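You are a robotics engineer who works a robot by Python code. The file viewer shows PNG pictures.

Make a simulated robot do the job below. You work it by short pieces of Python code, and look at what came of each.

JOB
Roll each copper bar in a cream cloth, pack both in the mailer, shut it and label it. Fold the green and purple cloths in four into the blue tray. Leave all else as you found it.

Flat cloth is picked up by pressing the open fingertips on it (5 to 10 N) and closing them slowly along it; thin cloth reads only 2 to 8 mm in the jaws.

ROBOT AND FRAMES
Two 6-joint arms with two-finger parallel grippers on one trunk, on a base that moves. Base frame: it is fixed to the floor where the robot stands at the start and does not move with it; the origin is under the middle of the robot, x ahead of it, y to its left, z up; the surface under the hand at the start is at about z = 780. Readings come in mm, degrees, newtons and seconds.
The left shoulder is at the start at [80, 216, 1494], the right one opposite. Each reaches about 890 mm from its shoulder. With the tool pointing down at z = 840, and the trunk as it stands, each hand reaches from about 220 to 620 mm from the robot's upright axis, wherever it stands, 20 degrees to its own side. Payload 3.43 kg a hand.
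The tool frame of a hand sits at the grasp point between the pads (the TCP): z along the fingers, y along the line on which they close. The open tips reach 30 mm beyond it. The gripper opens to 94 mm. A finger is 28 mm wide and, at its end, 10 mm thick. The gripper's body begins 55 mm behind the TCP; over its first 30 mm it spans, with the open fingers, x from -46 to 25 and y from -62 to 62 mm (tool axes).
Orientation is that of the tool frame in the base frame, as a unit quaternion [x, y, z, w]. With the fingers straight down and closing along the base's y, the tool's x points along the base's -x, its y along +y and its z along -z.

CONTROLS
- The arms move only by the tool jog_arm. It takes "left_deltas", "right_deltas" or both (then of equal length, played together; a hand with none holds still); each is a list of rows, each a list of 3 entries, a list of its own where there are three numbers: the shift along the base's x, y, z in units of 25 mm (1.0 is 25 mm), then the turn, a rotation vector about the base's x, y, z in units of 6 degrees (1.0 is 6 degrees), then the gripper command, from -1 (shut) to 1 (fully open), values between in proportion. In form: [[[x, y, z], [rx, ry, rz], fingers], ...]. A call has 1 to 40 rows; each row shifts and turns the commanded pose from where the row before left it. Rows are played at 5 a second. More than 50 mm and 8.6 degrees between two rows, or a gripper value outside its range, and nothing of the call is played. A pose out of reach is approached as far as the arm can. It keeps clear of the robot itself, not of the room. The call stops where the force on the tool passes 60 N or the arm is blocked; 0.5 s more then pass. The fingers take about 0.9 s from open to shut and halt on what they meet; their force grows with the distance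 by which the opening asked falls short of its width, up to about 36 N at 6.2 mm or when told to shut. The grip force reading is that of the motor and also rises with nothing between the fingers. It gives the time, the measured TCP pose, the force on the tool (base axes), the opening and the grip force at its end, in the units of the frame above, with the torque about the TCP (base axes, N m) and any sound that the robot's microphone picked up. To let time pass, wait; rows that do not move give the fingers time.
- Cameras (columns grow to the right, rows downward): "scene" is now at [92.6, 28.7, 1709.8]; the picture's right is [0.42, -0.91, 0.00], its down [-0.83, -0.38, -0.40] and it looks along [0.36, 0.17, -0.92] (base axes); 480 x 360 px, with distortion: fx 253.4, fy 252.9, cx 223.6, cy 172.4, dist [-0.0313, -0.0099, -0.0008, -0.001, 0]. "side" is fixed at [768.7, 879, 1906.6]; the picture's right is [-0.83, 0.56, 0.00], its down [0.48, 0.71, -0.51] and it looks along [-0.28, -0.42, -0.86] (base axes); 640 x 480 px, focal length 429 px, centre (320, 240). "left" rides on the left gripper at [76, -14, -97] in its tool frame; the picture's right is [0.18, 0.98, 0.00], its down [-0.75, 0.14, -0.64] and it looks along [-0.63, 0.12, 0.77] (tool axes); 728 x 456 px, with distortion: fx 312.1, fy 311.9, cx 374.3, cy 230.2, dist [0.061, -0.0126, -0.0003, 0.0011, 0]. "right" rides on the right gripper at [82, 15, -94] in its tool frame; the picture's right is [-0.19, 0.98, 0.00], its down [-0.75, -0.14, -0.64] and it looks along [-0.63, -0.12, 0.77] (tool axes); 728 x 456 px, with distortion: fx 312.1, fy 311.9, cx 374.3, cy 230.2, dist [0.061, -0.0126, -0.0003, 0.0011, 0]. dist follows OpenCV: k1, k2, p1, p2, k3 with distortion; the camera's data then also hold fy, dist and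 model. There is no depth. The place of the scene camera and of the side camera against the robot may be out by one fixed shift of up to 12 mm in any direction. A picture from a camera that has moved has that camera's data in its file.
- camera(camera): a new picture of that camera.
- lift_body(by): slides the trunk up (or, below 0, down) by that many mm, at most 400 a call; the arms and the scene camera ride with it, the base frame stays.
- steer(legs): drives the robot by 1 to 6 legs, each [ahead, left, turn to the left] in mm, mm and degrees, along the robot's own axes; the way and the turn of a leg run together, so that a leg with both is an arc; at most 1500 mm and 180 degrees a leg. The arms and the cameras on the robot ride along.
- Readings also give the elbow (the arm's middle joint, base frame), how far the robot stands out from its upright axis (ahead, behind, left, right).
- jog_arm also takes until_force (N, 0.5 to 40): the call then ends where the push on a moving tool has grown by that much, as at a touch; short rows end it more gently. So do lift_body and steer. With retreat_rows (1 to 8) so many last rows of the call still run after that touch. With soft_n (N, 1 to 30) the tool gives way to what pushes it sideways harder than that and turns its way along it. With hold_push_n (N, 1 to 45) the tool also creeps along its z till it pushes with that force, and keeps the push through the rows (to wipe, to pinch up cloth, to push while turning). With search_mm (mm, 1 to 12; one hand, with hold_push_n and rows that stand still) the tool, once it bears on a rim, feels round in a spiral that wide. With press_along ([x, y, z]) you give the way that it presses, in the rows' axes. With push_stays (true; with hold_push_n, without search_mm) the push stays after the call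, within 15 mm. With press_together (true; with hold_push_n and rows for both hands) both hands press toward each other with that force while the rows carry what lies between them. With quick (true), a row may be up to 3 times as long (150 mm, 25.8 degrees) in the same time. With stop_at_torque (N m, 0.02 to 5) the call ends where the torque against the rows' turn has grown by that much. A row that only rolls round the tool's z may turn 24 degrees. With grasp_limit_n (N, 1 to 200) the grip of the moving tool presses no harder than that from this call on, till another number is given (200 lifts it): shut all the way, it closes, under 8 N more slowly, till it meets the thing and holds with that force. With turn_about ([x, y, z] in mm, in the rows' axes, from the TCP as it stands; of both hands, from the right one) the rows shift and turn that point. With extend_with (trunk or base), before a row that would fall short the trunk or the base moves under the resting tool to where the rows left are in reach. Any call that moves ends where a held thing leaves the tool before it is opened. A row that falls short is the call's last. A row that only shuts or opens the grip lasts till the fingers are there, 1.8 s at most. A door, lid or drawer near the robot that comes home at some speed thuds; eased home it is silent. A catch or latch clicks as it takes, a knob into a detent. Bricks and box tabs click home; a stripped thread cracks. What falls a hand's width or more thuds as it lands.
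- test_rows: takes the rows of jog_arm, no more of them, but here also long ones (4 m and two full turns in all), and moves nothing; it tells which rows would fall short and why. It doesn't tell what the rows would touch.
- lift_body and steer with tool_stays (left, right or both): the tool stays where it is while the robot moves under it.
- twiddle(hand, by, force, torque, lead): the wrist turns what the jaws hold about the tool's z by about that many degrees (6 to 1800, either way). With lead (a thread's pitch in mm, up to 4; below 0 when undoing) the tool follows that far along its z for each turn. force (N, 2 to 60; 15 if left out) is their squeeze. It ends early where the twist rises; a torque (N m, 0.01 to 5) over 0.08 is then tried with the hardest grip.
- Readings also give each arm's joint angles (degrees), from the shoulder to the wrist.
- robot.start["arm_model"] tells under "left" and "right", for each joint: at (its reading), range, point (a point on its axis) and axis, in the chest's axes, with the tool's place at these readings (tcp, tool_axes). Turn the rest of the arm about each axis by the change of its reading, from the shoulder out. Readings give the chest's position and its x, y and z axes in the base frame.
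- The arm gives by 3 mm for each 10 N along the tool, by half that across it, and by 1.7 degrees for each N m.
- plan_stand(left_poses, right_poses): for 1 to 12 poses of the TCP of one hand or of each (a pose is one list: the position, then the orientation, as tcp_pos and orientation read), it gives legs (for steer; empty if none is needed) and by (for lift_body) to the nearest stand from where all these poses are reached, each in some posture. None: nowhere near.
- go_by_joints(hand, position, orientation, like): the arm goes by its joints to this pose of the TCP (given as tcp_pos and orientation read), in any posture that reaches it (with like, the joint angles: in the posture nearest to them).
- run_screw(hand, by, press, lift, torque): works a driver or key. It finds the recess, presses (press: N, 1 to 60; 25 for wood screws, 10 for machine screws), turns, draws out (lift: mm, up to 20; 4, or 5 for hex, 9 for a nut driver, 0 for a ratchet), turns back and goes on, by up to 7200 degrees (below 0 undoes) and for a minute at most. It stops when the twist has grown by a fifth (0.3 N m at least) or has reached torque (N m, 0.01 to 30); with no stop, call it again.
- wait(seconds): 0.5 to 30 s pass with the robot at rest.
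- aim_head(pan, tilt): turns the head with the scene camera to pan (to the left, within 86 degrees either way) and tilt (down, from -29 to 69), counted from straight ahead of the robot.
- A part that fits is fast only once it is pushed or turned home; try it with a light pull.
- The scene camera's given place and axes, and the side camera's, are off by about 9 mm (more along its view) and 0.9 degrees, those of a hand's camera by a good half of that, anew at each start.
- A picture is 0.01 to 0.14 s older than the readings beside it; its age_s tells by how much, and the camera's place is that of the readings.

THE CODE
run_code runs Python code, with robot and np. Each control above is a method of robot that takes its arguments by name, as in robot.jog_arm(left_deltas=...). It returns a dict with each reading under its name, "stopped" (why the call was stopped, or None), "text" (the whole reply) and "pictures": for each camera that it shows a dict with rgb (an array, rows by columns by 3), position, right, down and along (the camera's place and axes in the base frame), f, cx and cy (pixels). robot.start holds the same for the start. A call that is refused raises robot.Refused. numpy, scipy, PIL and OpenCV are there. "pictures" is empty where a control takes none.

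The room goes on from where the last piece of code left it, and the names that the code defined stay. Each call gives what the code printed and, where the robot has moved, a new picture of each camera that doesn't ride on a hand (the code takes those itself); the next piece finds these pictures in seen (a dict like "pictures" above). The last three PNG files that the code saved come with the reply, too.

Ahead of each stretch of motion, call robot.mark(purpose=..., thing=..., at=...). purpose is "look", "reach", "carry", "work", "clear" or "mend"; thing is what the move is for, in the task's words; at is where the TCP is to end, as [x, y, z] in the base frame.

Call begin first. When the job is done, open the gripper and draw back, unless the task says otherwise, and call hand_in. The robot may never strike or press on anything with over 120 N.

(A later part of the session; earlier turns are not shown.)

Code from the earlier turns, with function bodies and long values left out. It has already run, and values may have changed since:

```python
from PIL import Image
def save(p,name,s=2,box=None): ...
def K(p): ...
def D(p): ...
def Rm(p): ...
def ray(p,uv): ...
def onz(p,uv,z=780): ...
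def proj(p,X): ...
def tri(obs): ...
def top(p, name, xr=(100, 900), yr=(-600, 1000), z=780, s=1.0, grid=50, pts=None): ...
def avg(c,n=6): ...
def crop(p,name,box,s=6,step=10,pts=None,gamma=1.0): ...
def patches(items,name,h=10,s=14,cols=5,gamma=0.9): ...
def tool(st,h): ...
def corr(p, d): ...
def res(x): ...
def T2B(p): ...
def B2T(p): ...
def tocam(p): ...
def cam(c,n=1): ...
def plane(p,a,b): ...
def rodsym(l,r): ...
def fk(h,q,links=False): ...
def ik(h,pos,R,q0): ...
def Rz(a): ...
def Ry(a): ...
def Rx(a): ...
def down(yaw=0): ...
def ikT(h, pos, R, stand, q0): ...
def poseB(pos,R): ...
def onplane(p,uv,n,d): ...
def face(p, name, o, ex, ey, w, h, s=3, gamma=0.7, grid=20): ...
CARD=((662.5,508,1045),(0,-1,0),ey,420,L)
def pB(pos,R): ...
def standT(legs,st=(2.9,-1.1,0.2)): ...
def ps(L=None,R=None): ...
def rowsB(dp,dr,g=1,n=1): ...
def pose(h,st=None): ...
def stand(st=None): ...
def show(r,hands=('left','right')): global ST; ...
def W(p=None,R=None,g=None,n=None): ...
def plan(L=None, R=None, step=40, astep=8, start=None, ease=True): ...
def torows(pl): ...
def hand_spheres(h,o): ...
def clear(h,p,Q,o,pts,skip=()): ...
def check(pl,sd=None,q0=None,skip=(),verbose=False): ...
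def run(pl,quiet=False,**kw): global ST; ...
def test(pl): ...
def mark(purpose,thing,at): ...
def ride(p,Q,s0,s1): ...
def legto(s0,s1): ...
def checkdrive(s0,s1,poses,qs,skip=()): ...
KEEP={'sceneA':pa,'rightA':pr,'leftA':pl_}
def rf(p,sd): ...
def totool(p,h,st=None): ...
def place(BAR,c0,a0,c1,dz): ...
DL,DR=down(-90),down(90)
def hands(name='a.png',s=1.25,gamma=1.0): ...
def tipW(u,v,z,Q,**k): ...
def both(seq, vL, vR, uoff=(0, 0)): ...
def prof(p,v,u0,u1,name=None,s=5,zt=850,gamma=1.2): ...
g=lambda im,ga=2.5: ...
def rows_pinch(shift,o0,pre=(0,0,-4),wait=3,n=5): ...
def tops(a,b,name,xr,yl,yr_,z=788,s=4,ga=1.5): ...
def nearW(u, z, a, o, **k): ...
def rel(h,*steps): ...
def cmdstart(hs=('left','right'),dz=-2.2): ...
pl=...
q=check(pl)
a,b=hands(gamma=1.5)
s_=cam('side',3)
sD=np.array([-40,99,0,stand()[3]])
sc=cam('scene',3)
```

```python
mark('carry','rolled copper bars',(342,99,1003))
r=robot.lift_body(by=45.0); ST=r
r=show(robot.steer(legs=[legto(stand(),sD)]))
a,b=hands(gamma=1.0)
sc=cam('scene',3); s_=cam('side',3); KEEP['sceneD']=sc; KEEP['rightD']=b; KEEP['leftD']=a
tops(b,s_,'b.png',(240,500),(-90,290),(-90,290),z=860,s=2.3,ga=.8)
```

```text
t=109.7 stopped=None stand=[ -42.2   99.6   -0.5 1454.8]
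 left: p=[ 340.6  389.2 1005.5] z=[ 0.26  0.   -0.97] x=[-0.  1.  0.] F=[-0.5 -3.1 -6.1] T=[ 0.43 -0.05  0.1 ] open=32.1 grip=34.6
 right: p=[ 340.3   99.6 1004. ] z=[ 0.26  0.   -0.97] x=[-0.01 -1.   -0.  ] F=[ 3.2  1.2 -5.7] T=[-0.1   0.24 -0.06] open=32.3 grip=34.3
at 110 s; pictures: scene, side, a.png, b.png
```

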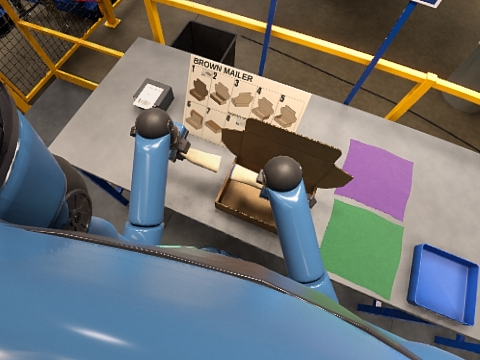

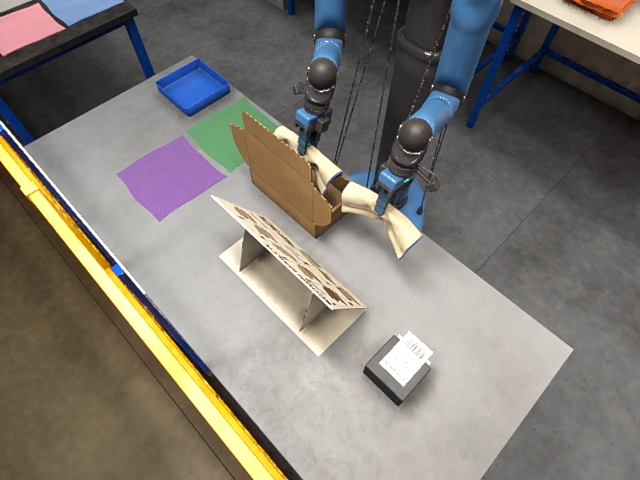

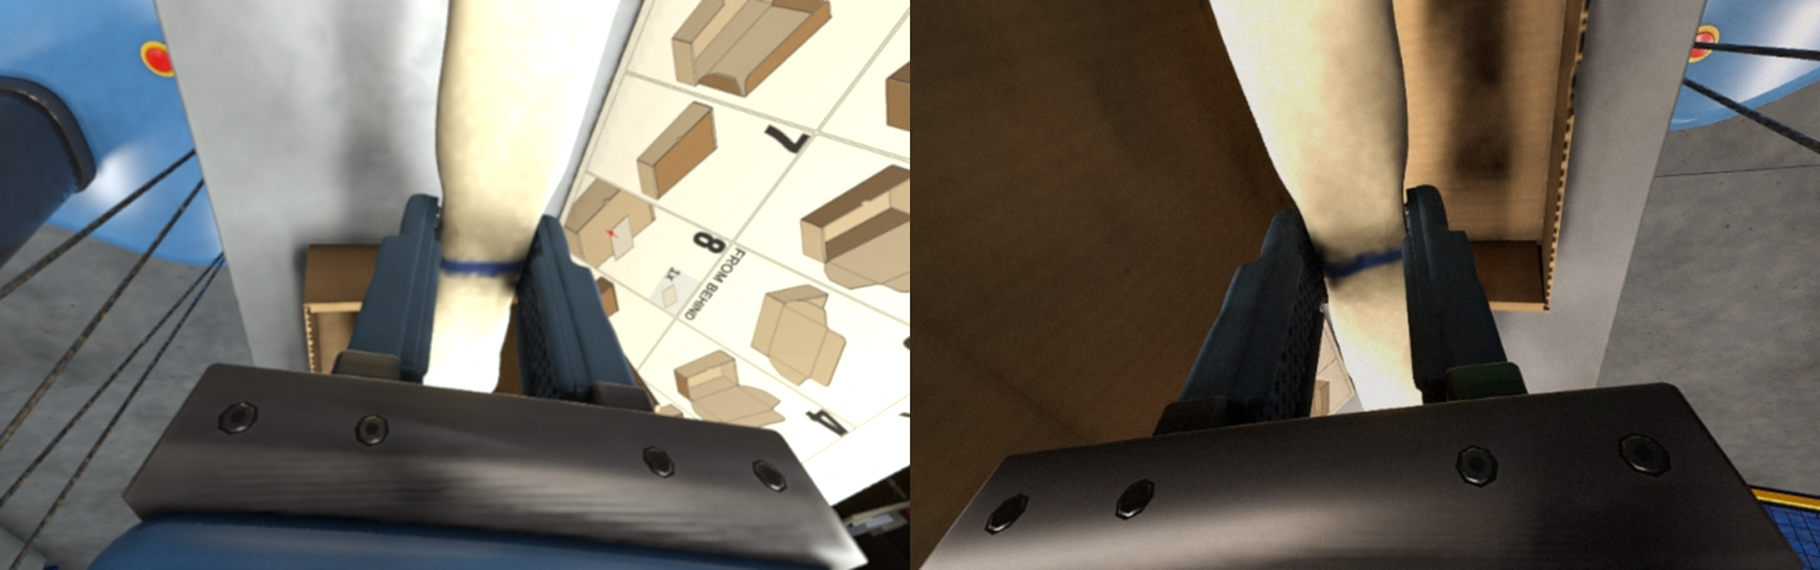

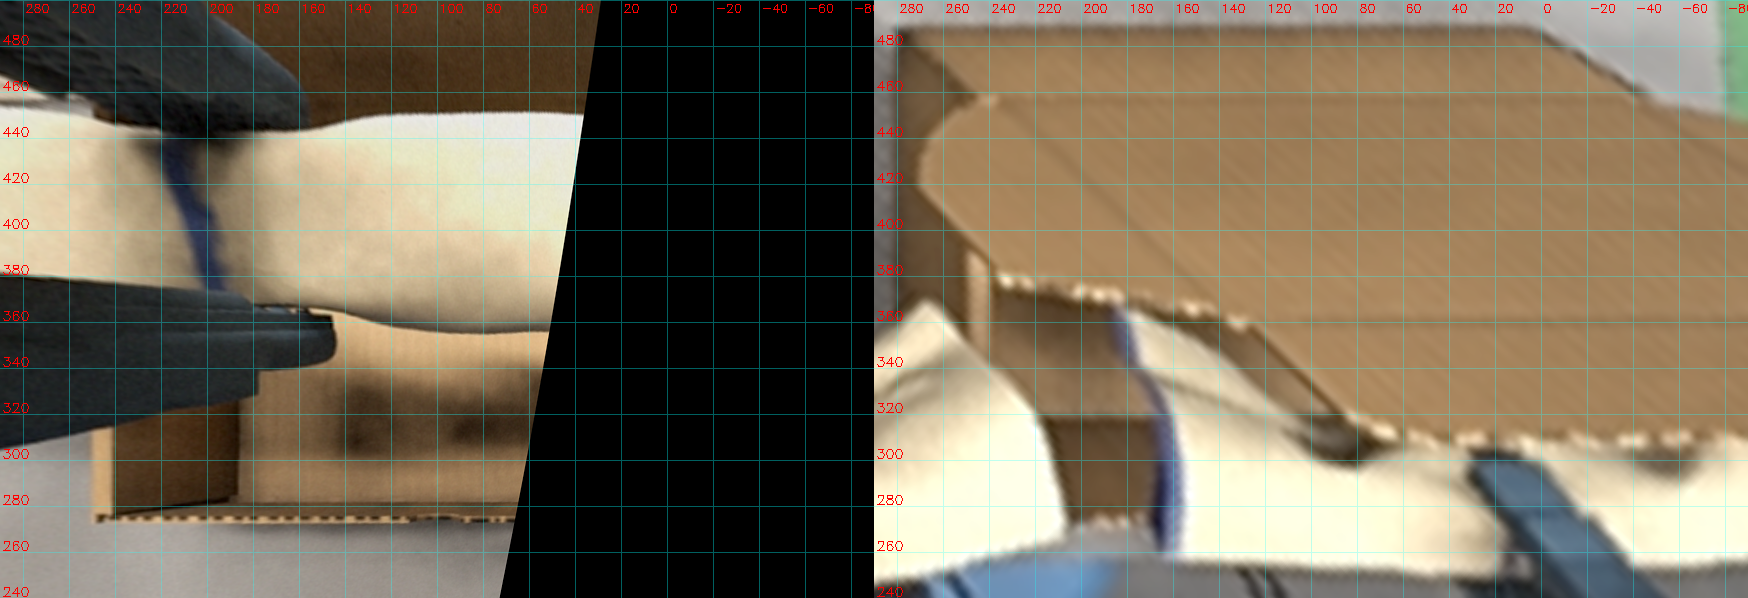

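```python
a3=cam('left',4)
face(a3,'a.png',*CARD,s=3.5,gamma=1.6,grid=0)
def tuck(h,v,seq):
    D_=DL if h=='left' else DR
    return [tipW(u,v,z,Ry(-al)@D_,**k) for u,z,al,k in seq]
seq=[(345,900,15,{}),(346,846,15,dict(n=2.5)),(372,818,15,dict(n=2.5)),(398,797,14,dict(n=2.5)),(411,791.5,13,dict(n=2))]
pl=plan(R=tuck('right',99.5,seq)); check(pl); test(pl)
```

```text
rows 14 clear {'left': (110, 'wings', 'hand', 0), 'right': (2, 'lid', 'hand', 14)} ik err {'left': 0, 'right': 0} jump {'left': 0, 'right': 7} hands apart (190, 1) q end {'right': [-34.0, 7.0, 0.0, 76.0, -8.0, -72.0, -54.0]}
every row is in reach
at 110 s; pictures: scene, side, a.png
```

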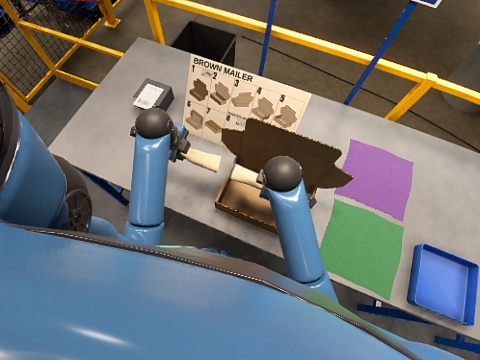

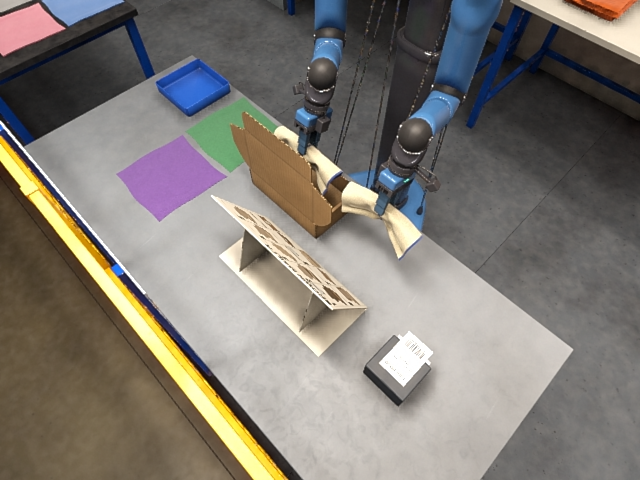

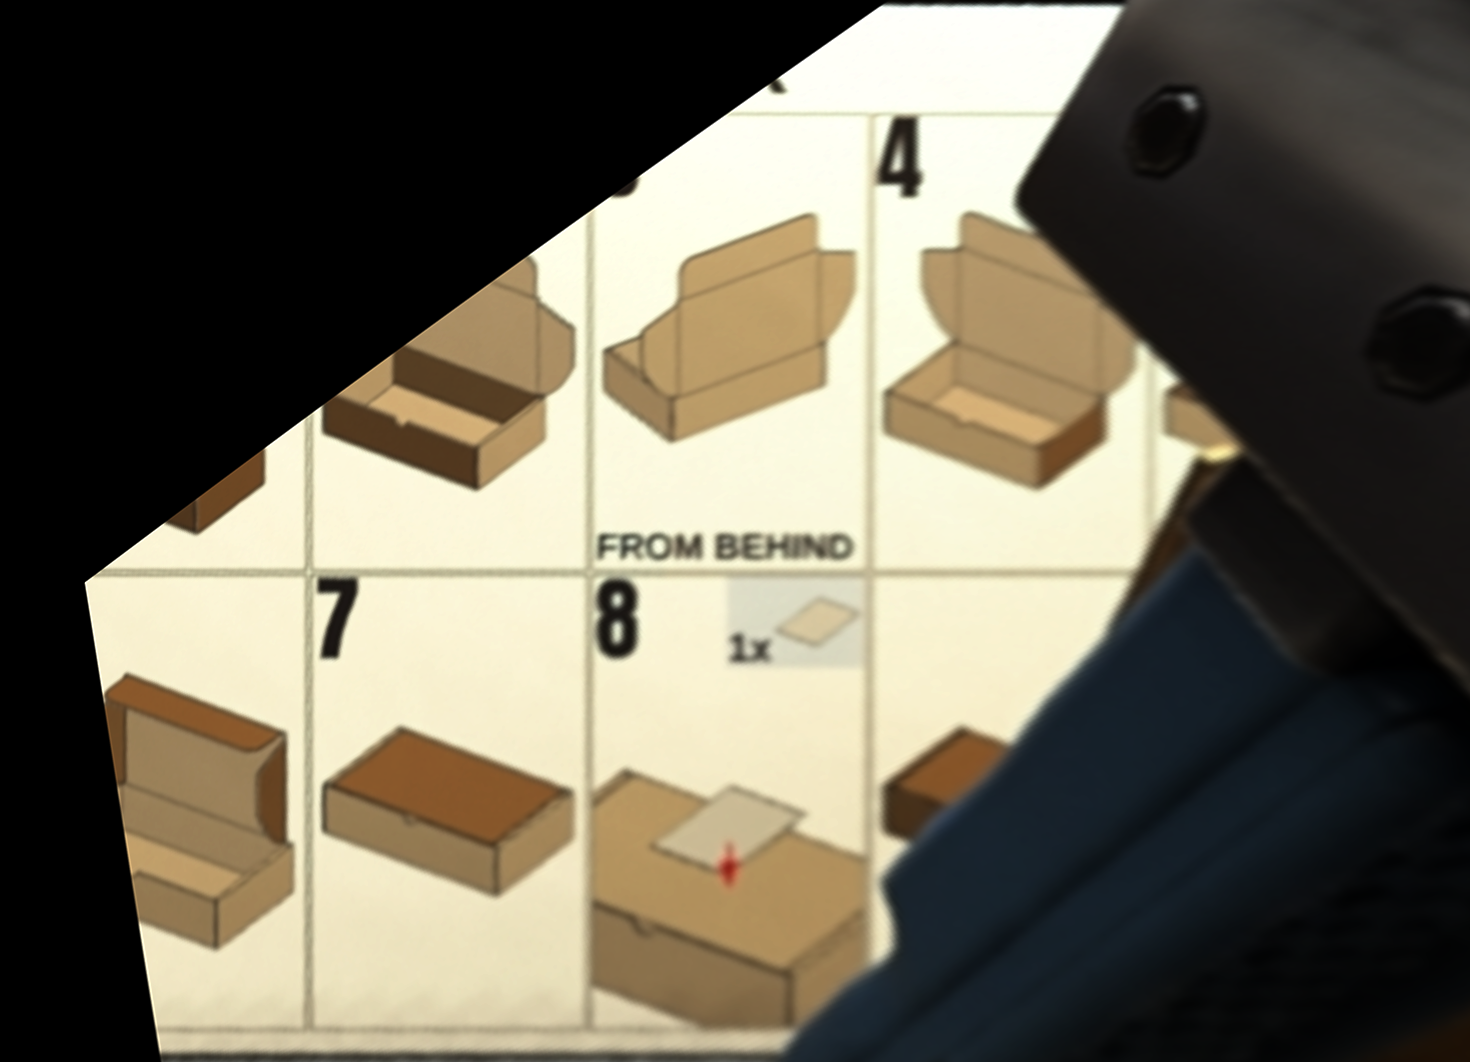

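```python
seq=[(342,905,15,{}),(343,856,15,dict(n=2)),(370,822,15,dict(n=2.5)),(397,799,14,dict(n=2.5)),(410,791.5,13,dict(n=2))]
pl=plan(R=tuck('right',100,seq)); check(pl)
mark('carry','rolled copper bar',pl['right'][0][-1])
r=run(pl)
b=cam('right'); save(b,'a.png',1.8)
sc=cam('scene',3); crop(sc,'b.png',(200,130,340,260),s=8,gamma=1.0)
```

```text
rows 13 clear {'left': (110, 'wings', 'hand', 0), 'right': (3, 'lid', 'hand', 13)} ik err {'left': 0, 'right': 0} jump {'left': 0, 'right': 7} hands apart (190, 1) q end {'right': [-35.0, 7.0, 0.0, 76.0, -8.0, -72.0, -54.0]}
t=113.2 stopped=None stand=[ -41.9  101.3   -0.5 1454.8]
 right: p=[402.8 100.8 820.5] z=[ 0.23  0.   -0.97] x=[ 0. -1. -0.] F=[ 1.8  1.1 -4.4] T=[-0.03 -0.04  0.17] open=32.3 grip=34.6
 right joints allow a turn about the tool's z of: [220.0, -110.0]
at 113 s; pictures: scene, side, a.png, b.png
```

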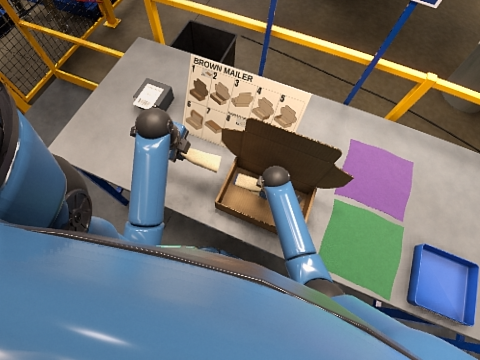

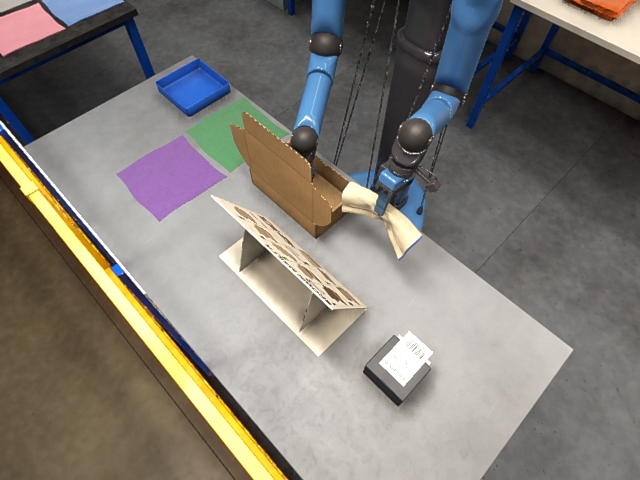

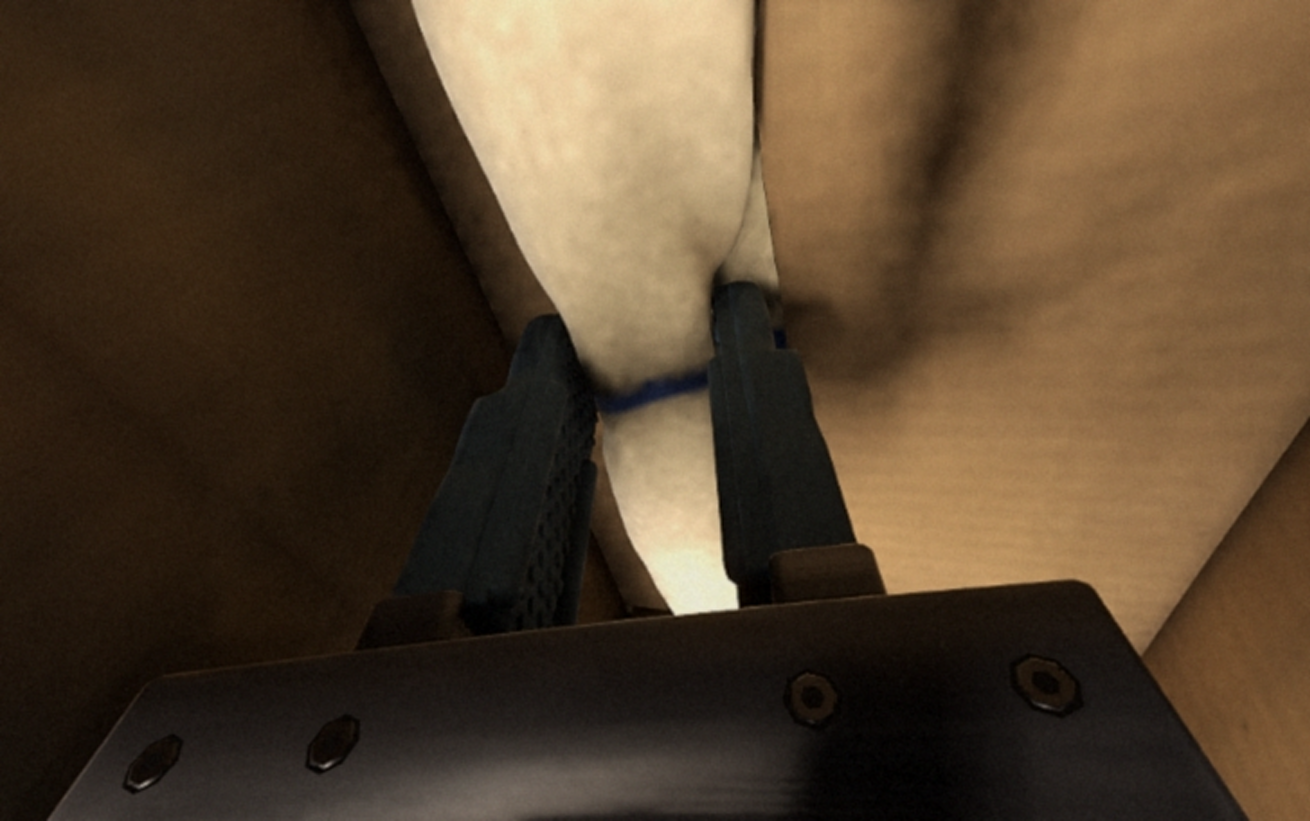

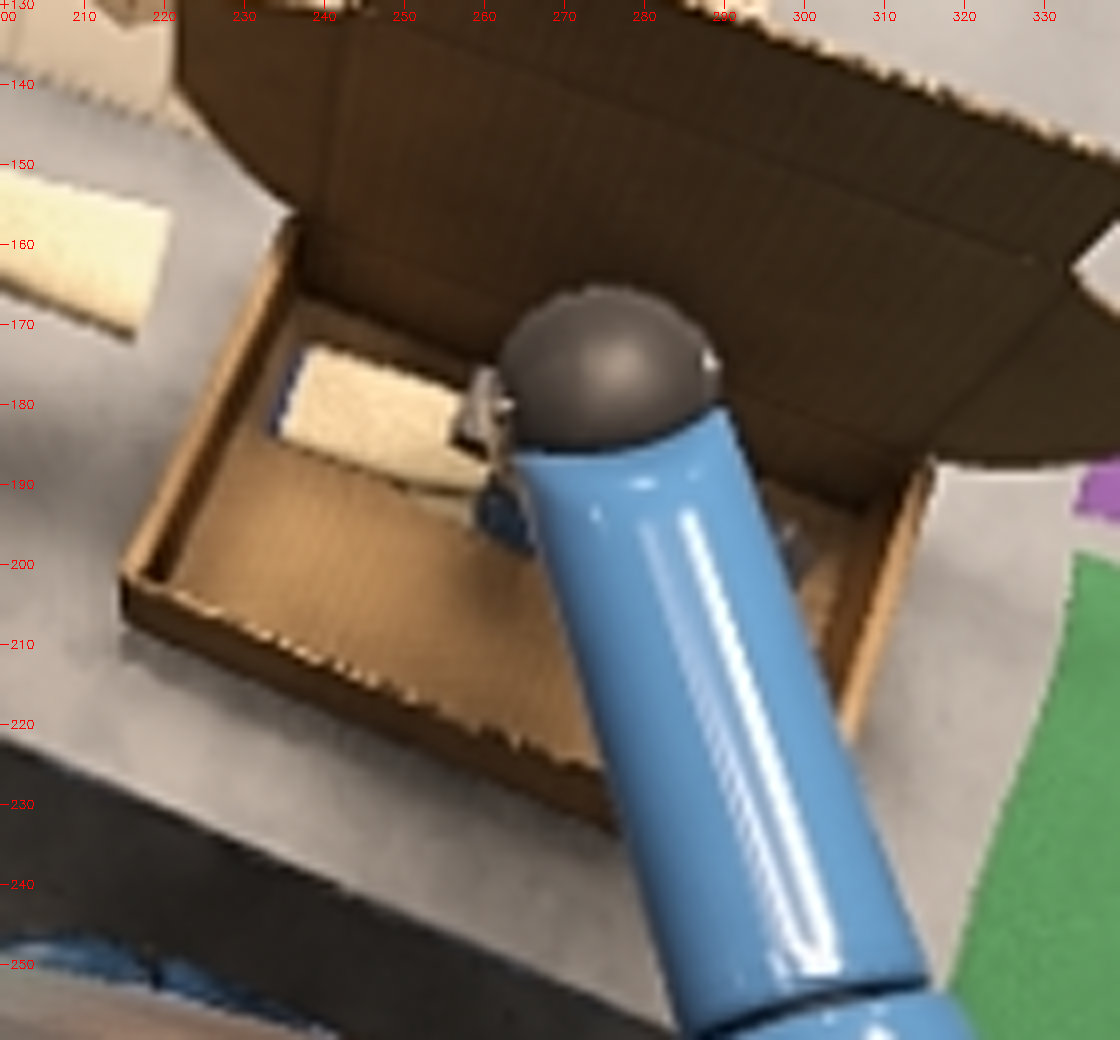

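```python
mark('clear','rolled copper bar',(380,100,930))
r=run(plan(R=tuck('right',100.5,[(409.5,790.8,13,dict(n=1)),(407.5,791,13,dict(g=45,n=1))]),ease=False))
HU=456.; HL=233.; HR=-37.
def wingpose(h,psi,d=48,z=985,lam=35,back=0):
    s=1 if h=='left' else -1
    Q=Rz(s*psi)@Rx(-s*lam)@(DL if h=='left' else DR)
    w=np.array([-np.sin(np.radians(psi)),s*np.cos(np.radians(psi)),0])
    tip=np.array([HU,HL if h=='left' else HR,z])+d*w
    return tip-(30+back)*Q[:,2],Q
pR,QR=wingpose('right',0,back=55)
pl=plan(R=[tipW(395,100,860,Ry(-13)@DR,n=2.5),tipW(372,20,950,Rx(10)@Ry(-10)@DR,g=36),tipW(395,-110,1025,Rx(28)@Ry(-4)@DR,g=32),W(pR,QR,30,n=2.5)],
        L=[tipW(345,385,975,Ry(-15)@DL),tipW(335,320,972,Ry(-13)@DL),tipW(322,190,960,Ry(-11)@DL),tipW(312,102,935,Ry(-9)@DL)])
check(pl); test(pl)
```

```text
t=114.1 stopped=None stand=[ -42.6  101.3   -0.5 1454.9]
 right: p=[401.3 101.2 821.3] z=[ 0.22  0.   -0.97] x=[ 0. -1.  0.] F=[4.1 1.4 0.8] T=[0.01 0.11 0.04] open=45.2 grip=0.0
 right joints allow a turn about the tool's z of: [220.0, -110.0]
rows 15 clear {'left': (78, 'boxF', 'finger', 15), 'right': (5, 'lid', 'hand', 0)} ik err {'left': 0, 'right': 24.2} jump {'left': 7, 'right': 10} hands apart (195, 15) q end {'left': [-42.0, -5.0, 0.0, 115.0, -6.0, -104.0, -50.0], 'right': [18.0, 14.0, 0.0, 100.0, 40.0, -115.0, -89.0]}
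right hand would fall short: row 10, 11, 12 (row 10: joint 5 at its end (1 is at the shoulder); short by 16.0 mm and 2.0 degrees; the last pose is in reach with the trunk moved by 50.0 mm; with extend_with the robot looks for a place from which the rows are in reach)
at 114 s; pictures: scene, side
```

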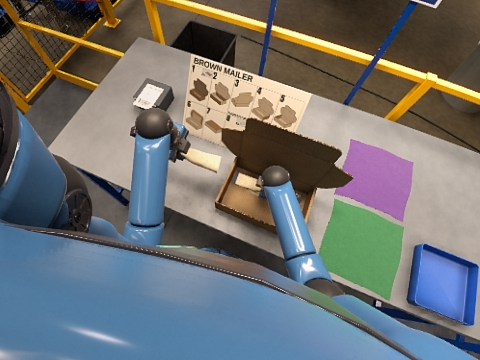

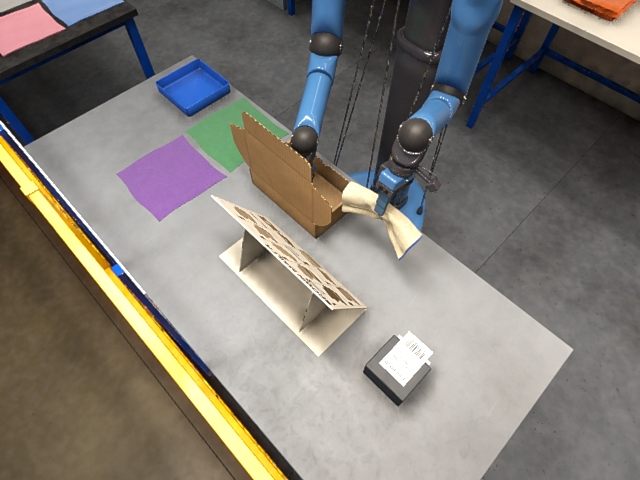

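```python
sd=stand()
for lam,z in [(45,975),(52,972),(60,968)]:
    for h in ('right','left'):
        q=ST[h+'_joint angles']; out=[]
        for psi,back in [(0,45),(0,0),(30,0),(60,0),(90,0),(115,0),(125,0),(90,45)]:
            p,Q=wingpose(h,psi,z=z,lam=lam,back=back); q,e,pts=ikT(h,p,Q,sd,q); out.append((psi,q[[0,3,4,5,6]].round().astype(int).tolist(),round(e)))
        print(lam,h,out)
```

```text
45 right [(0, [21, 91, 48, -115, -93], 7), (0, [17, 88, 46, -111, -94], 0), (30, [18, 109, 44, -93, -71], 0), (60, [7, 123, 27, -68, -39], 0), (90, [-21, 125, -17, -61, 23], 0), (115, [-37, 117, -39, -82, 59], 0), (125, [-40, 111, -43, -90, 68], 0), (90, [-25, 133, -18, -66, 25], 0)]
45 left [(0, [22, 92, 48, -115, -93], 7), (0, [18, 89, 46, -111, -94], 0), (30, [19, 110, 44, -93, -71], 0), (60, [6, 123, 27, -67, -38], 0), (90, [-22, 125, -18, -62, 25], 0), (115, [-37, 117, -39, -83, 60], 0), (125, [-40, 111, -43, -91, 69], 0), (90, [-25, 133, -20, -67, 27], 0)]
52 right [(0, [24, 84, 53, -115, -96], 4), (0, [20, 82, 52, -110, -97], 0), (30, [22, 106, 51, -91, -76], 0), (60, [9, 120, 36, -60, -47], 0), (90, [-23, 122, -23, -50, 30], 0), (115, [-41, 114, -47, -78, 66], 0), (125, [-43, 108, -50, -87, 74], 0), (90, [-28, 130, -26, -55, 33], 0)]
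52 left [(0, [24, 85, 53, -115, -96], 3), (0, [20, 83, 52, -110, -96], 0), (30, [22, 106, 51, -90, -76], 0), (60, [9, 121, 35, -59, -46], 0), (90, [-24, 122, -25, -51, 32], 0), (115, [-41, 114, -47, -79, 67], 0), (125, [-43, 108, -51, -88, 74], 0), (90, [-29, 131, -28, -56, 36], 0)]
60 right [(0, [26, 75, 59, -115, -101], 0), (0, [22, 75, 58, -110, -101], 0), (30, [25, 100, 60, -89, -83], 0), (60, [13, 116, 48, -53, -59], 0), (90, [-25, 118, -35, -39, 42], 0), (115, [-44, 109, -57, -74, 75], 0), (125, [-47, 103, -59, -85, 81], 0), (90, [-31, 126, -40, -44, 48], 0)]
60 left [(0, [27, 76, 59, -115, -100], 0), (0, [22, 76, 58, -110, -100], 0), (30, [25, 101, 60, -88, -82], 0), (60, [13, 117, 48, -52, -59], 0), (90, [-26, 118, -37, -40, 44], 0), (115, [-45, 109, -57, -76, 75], 0), (125, [-47, 103, -59, -86, 81], 0), (90, [-33, 126, -42, -45, 50], 0)]
at 114 s; pictures: none, as the robot has not moved
```

```python
r=robot.lift_body(by=48.0); ST=r
pR,QR=wingpose('right',0,z=978,lam=45,back=52)
pl=plan(R=[tipW(385,85,890,Ry(-13)@DR,n=1.5),tipW(365,-10,955,Rx(14)@Ry(-10)@DR,g=36),tipW(395,-122,1005,Rx(36)@Ry(-4)@DR,g=32),W(pR,QR,30,n=2.5)],
        L=[tipW(345,380,1018,Ry(-15)@DL),tipW(335,310,1000,Ry(-13)@DL),tipW(322,185,965,Ry(-11)@DL),tipW(312,102,935,Ry(-9)@DL)])
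check(pl); test(pl)
sc=cam('scene',3); crop(sc,'b.png',(200,130,340,260),s=8,gamma=1.0)
b=cam('right'); save(b,'a.png',1.8)
```

```text
rows 13 clear {'left': (78, 'boxF', 'finger', 13), 'right': (5, 'wings', 'hand', 0)} ik err {'left': 0, 'right': 0} jump {'left': 8, 'right': 12} hands apart (202, 13) q end {'left': [-42.0, -6.0, 0.0, 108.0, -6.0, -95.0, -49.0], 'right': [22.0, 16.0, 0.0, 84.0, 45.0, -112.0, -99.0]}
every row is in reach
at 116 s; pictures: scene, side, b.png, a.png
```

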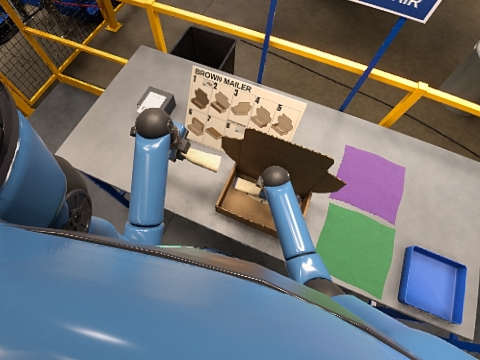

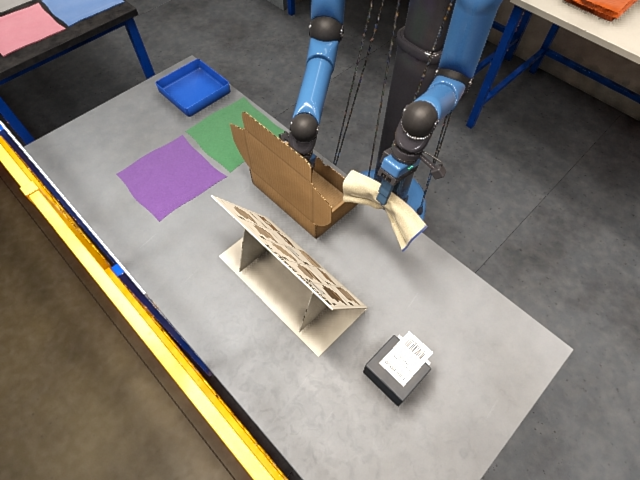

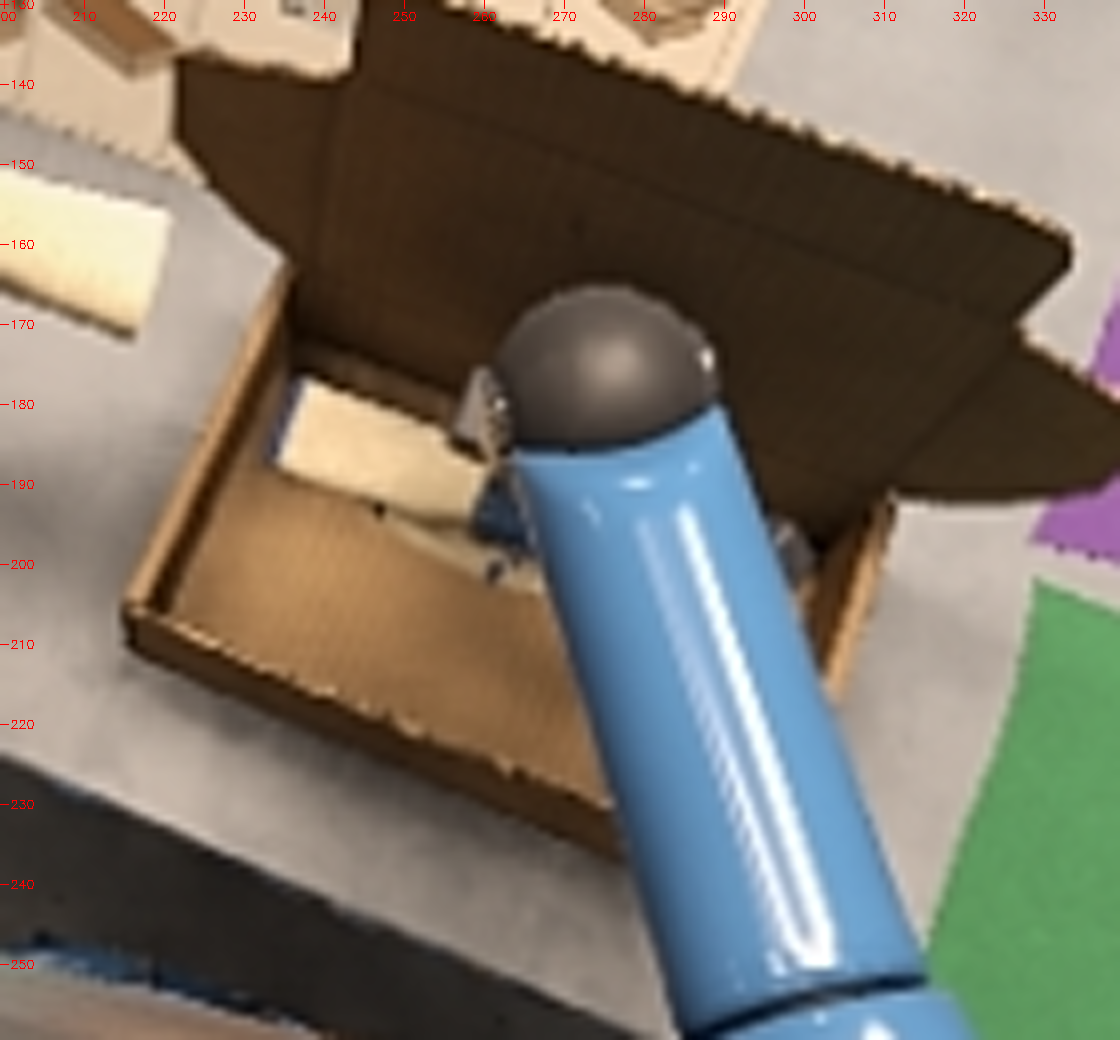

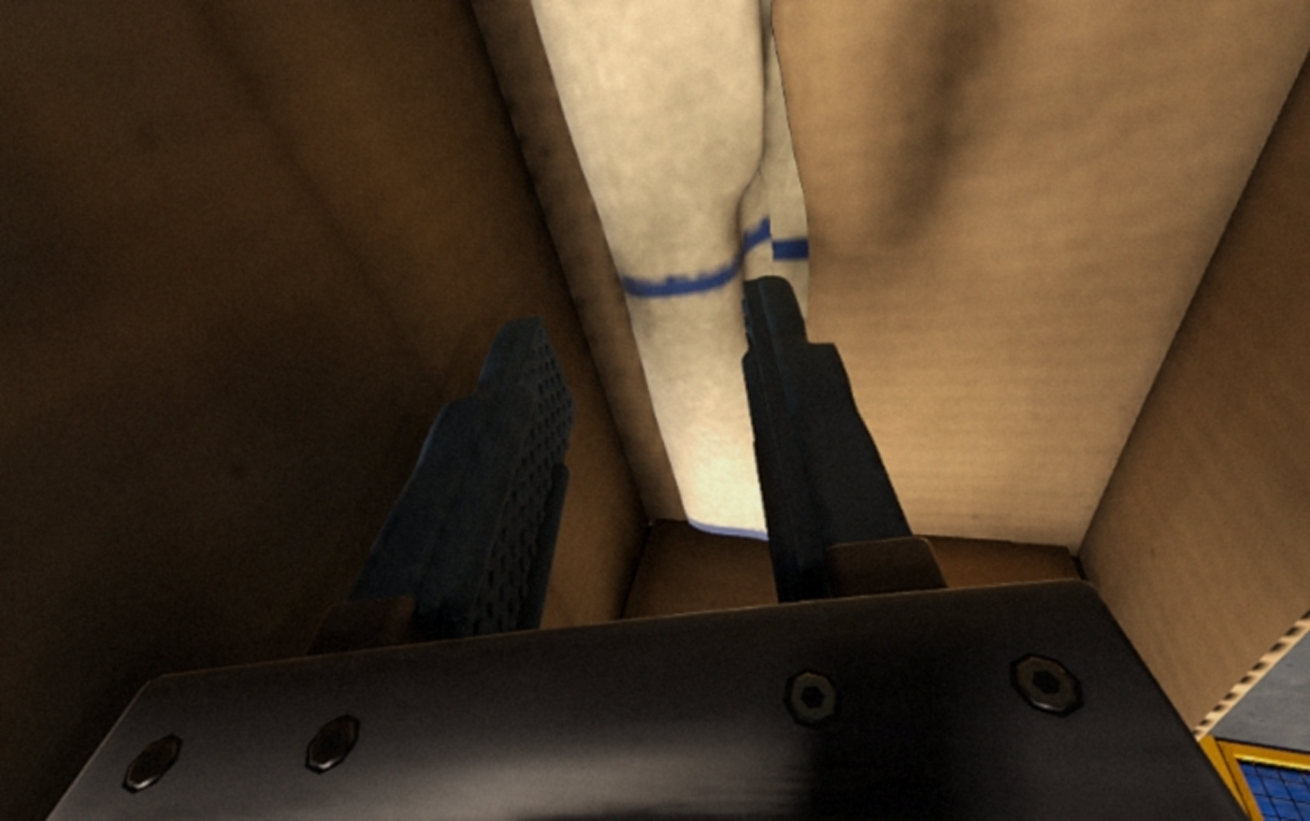

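```python
top(b,'c.png',xr=(260,470),yr=(-60,260),z=785,s=4,grid=20)
mark('carry','rolled copper bar',(350,100,820))
r=run(pl)
a,b=hands(gamma=.9)
sc=cam('scene',3); crop(sc,'b.png',(180,110,360,260),s=7,gamma=1.0)
```

```text
t=118.9 stopped=None stand=[ -42.4  101.    -0.5 1503.1]
 left: p=[307.1 101.5 964.8] z=[ 0.16  0.   -0.99] x=[-0.  1.  0.] F=[-0.4 -0.4 -3.8] T=[ 0.23 -0.    0.01] open=32.1 grip=34.8
 right: p=[ 455.8 -143.9 1036.6] z=[-0.    0.71 -0.71] x=[-0.   -0.71 -0.71] F=[ 2.2  1.8 -0.3] T=[-0.41  0.25  0.2 ] open=30.4 grip=0.2
 left joints allow a turn about the tool's z of: [120.0, -220.0]
 right joints allow a turn about the tool's z of: [270.0, -70.0]
at 119 s; pictures: scene, side, c.png, a.png, b.png
```

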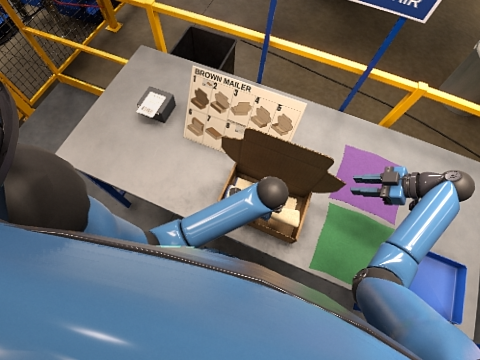

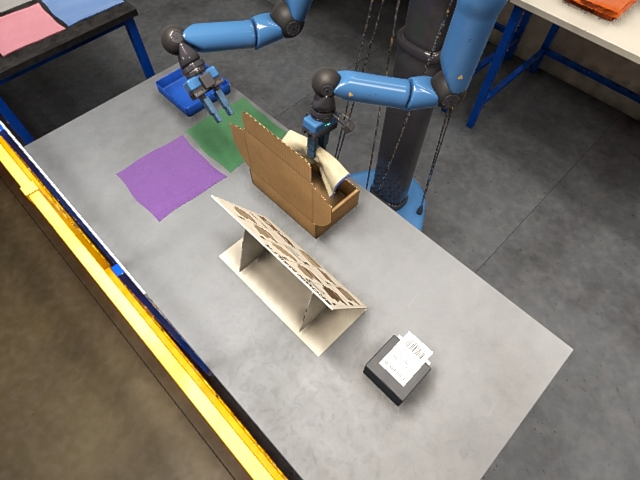

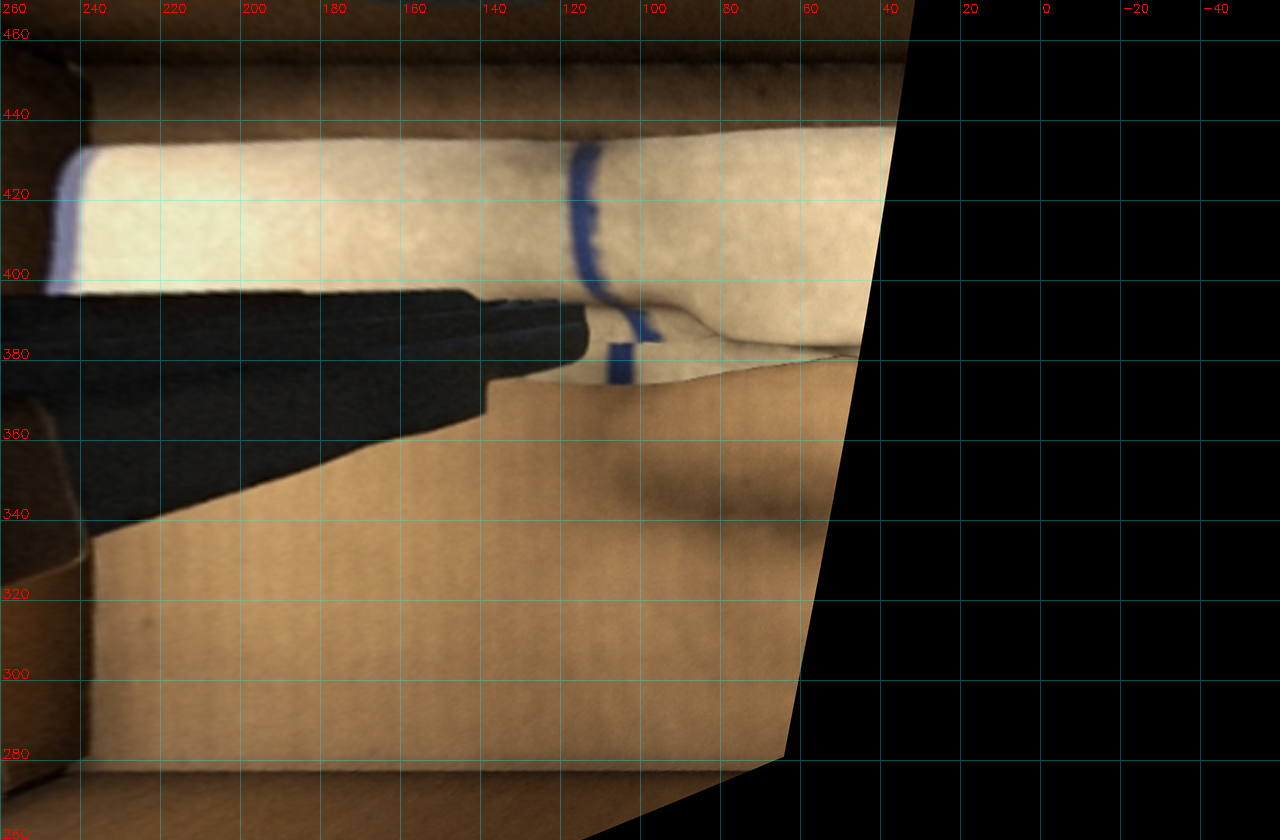

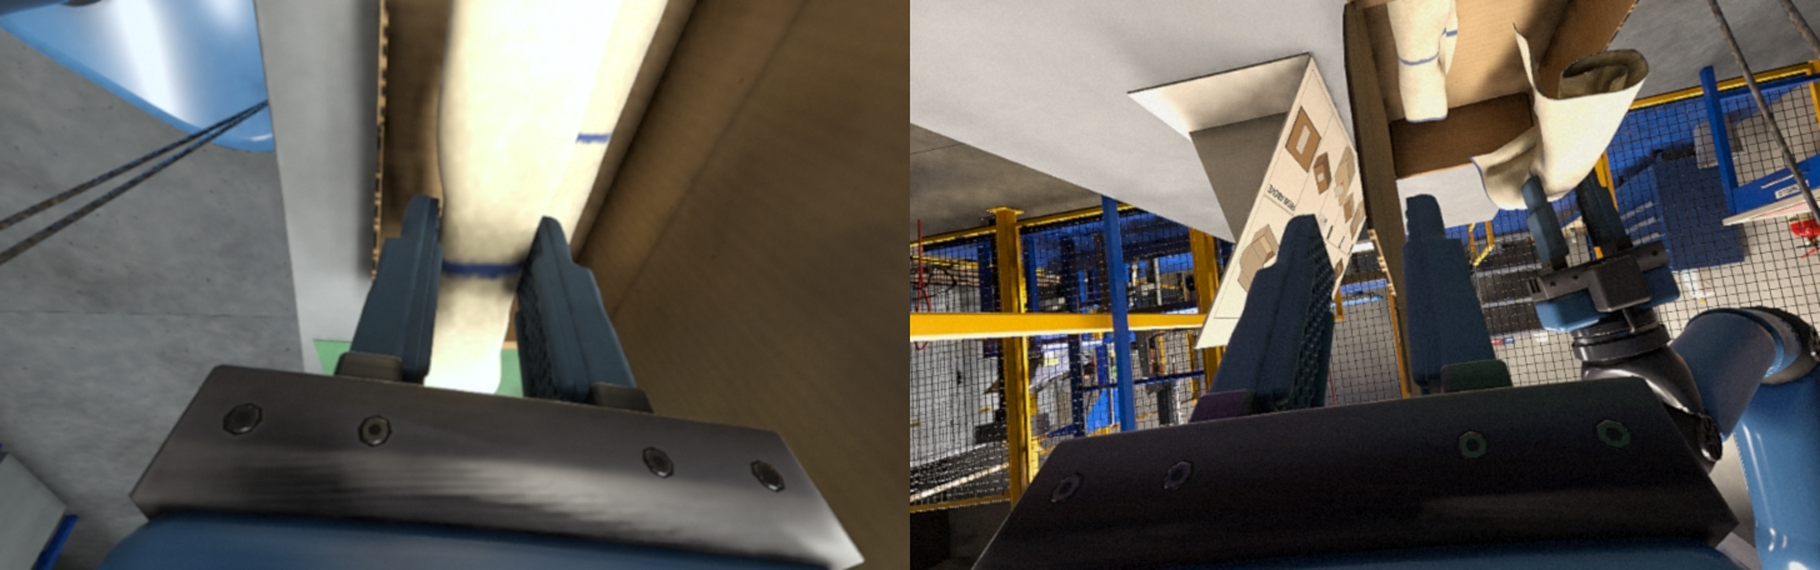

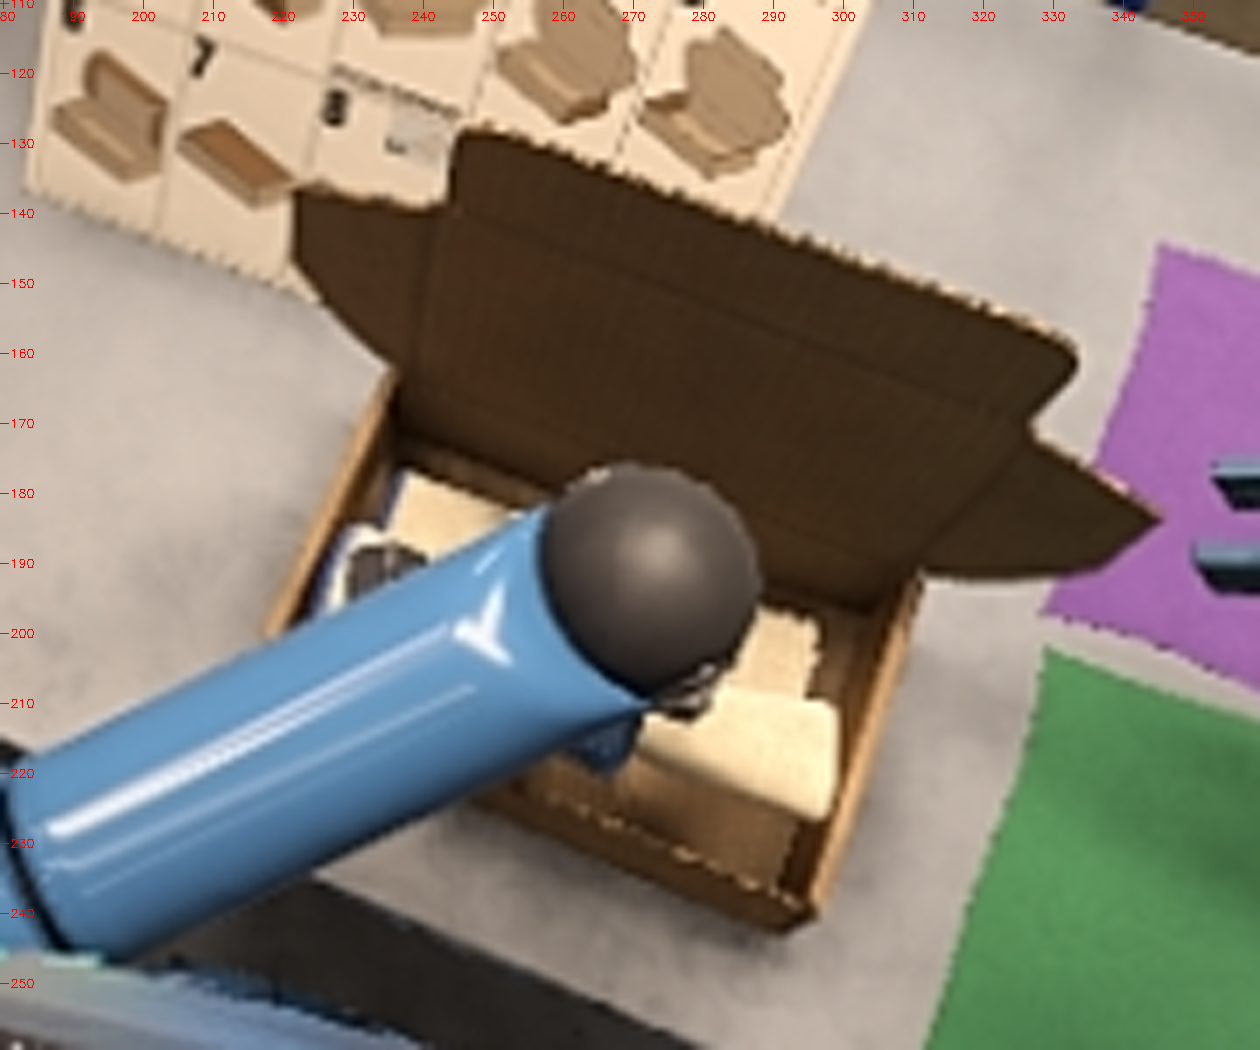

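```python
seq=[(308,864,8,dict(n=2)),(322,829,8,dict(n=2.5)),(342,803,7,dict(n=2.5)),(354,788.8,7,dict(n=2))]
pl=plan(L=tuck('left',101,seq)); check(pl); test(pl)
r=run(pl)
a,b=hands(gamma=.9)
```

```text
rows 11 clear {'left': (11, 'boxF', 'hand', 10), 'right': (15, 'wings', 'finger', 0)} ik err {'left': 0, 'right': 0} jump {'left': 7, 'right': 0} hands apart (201, 0) q end {'left': [-36.0, 4.0, 0.0, 70.0, -4.0, -69.0, -52.0]}
every row is in reach
t=121.9 stopped=None stand=[ -42.8  100.9   -0.5 1503.1]
 left: p=[350.1 101.4 819.8] z=[ 0.12  0.   -0.99] x=[0. 1. 0.] F=[-0.6  0.  -0.9] T=[ 0.09 -0.01  0.09] open=32.1 grip=35.3
 left joints allow a turn about the tool's z of: [120.0, -220.0]
at 122 s; pictures: scene, side, a.png
```

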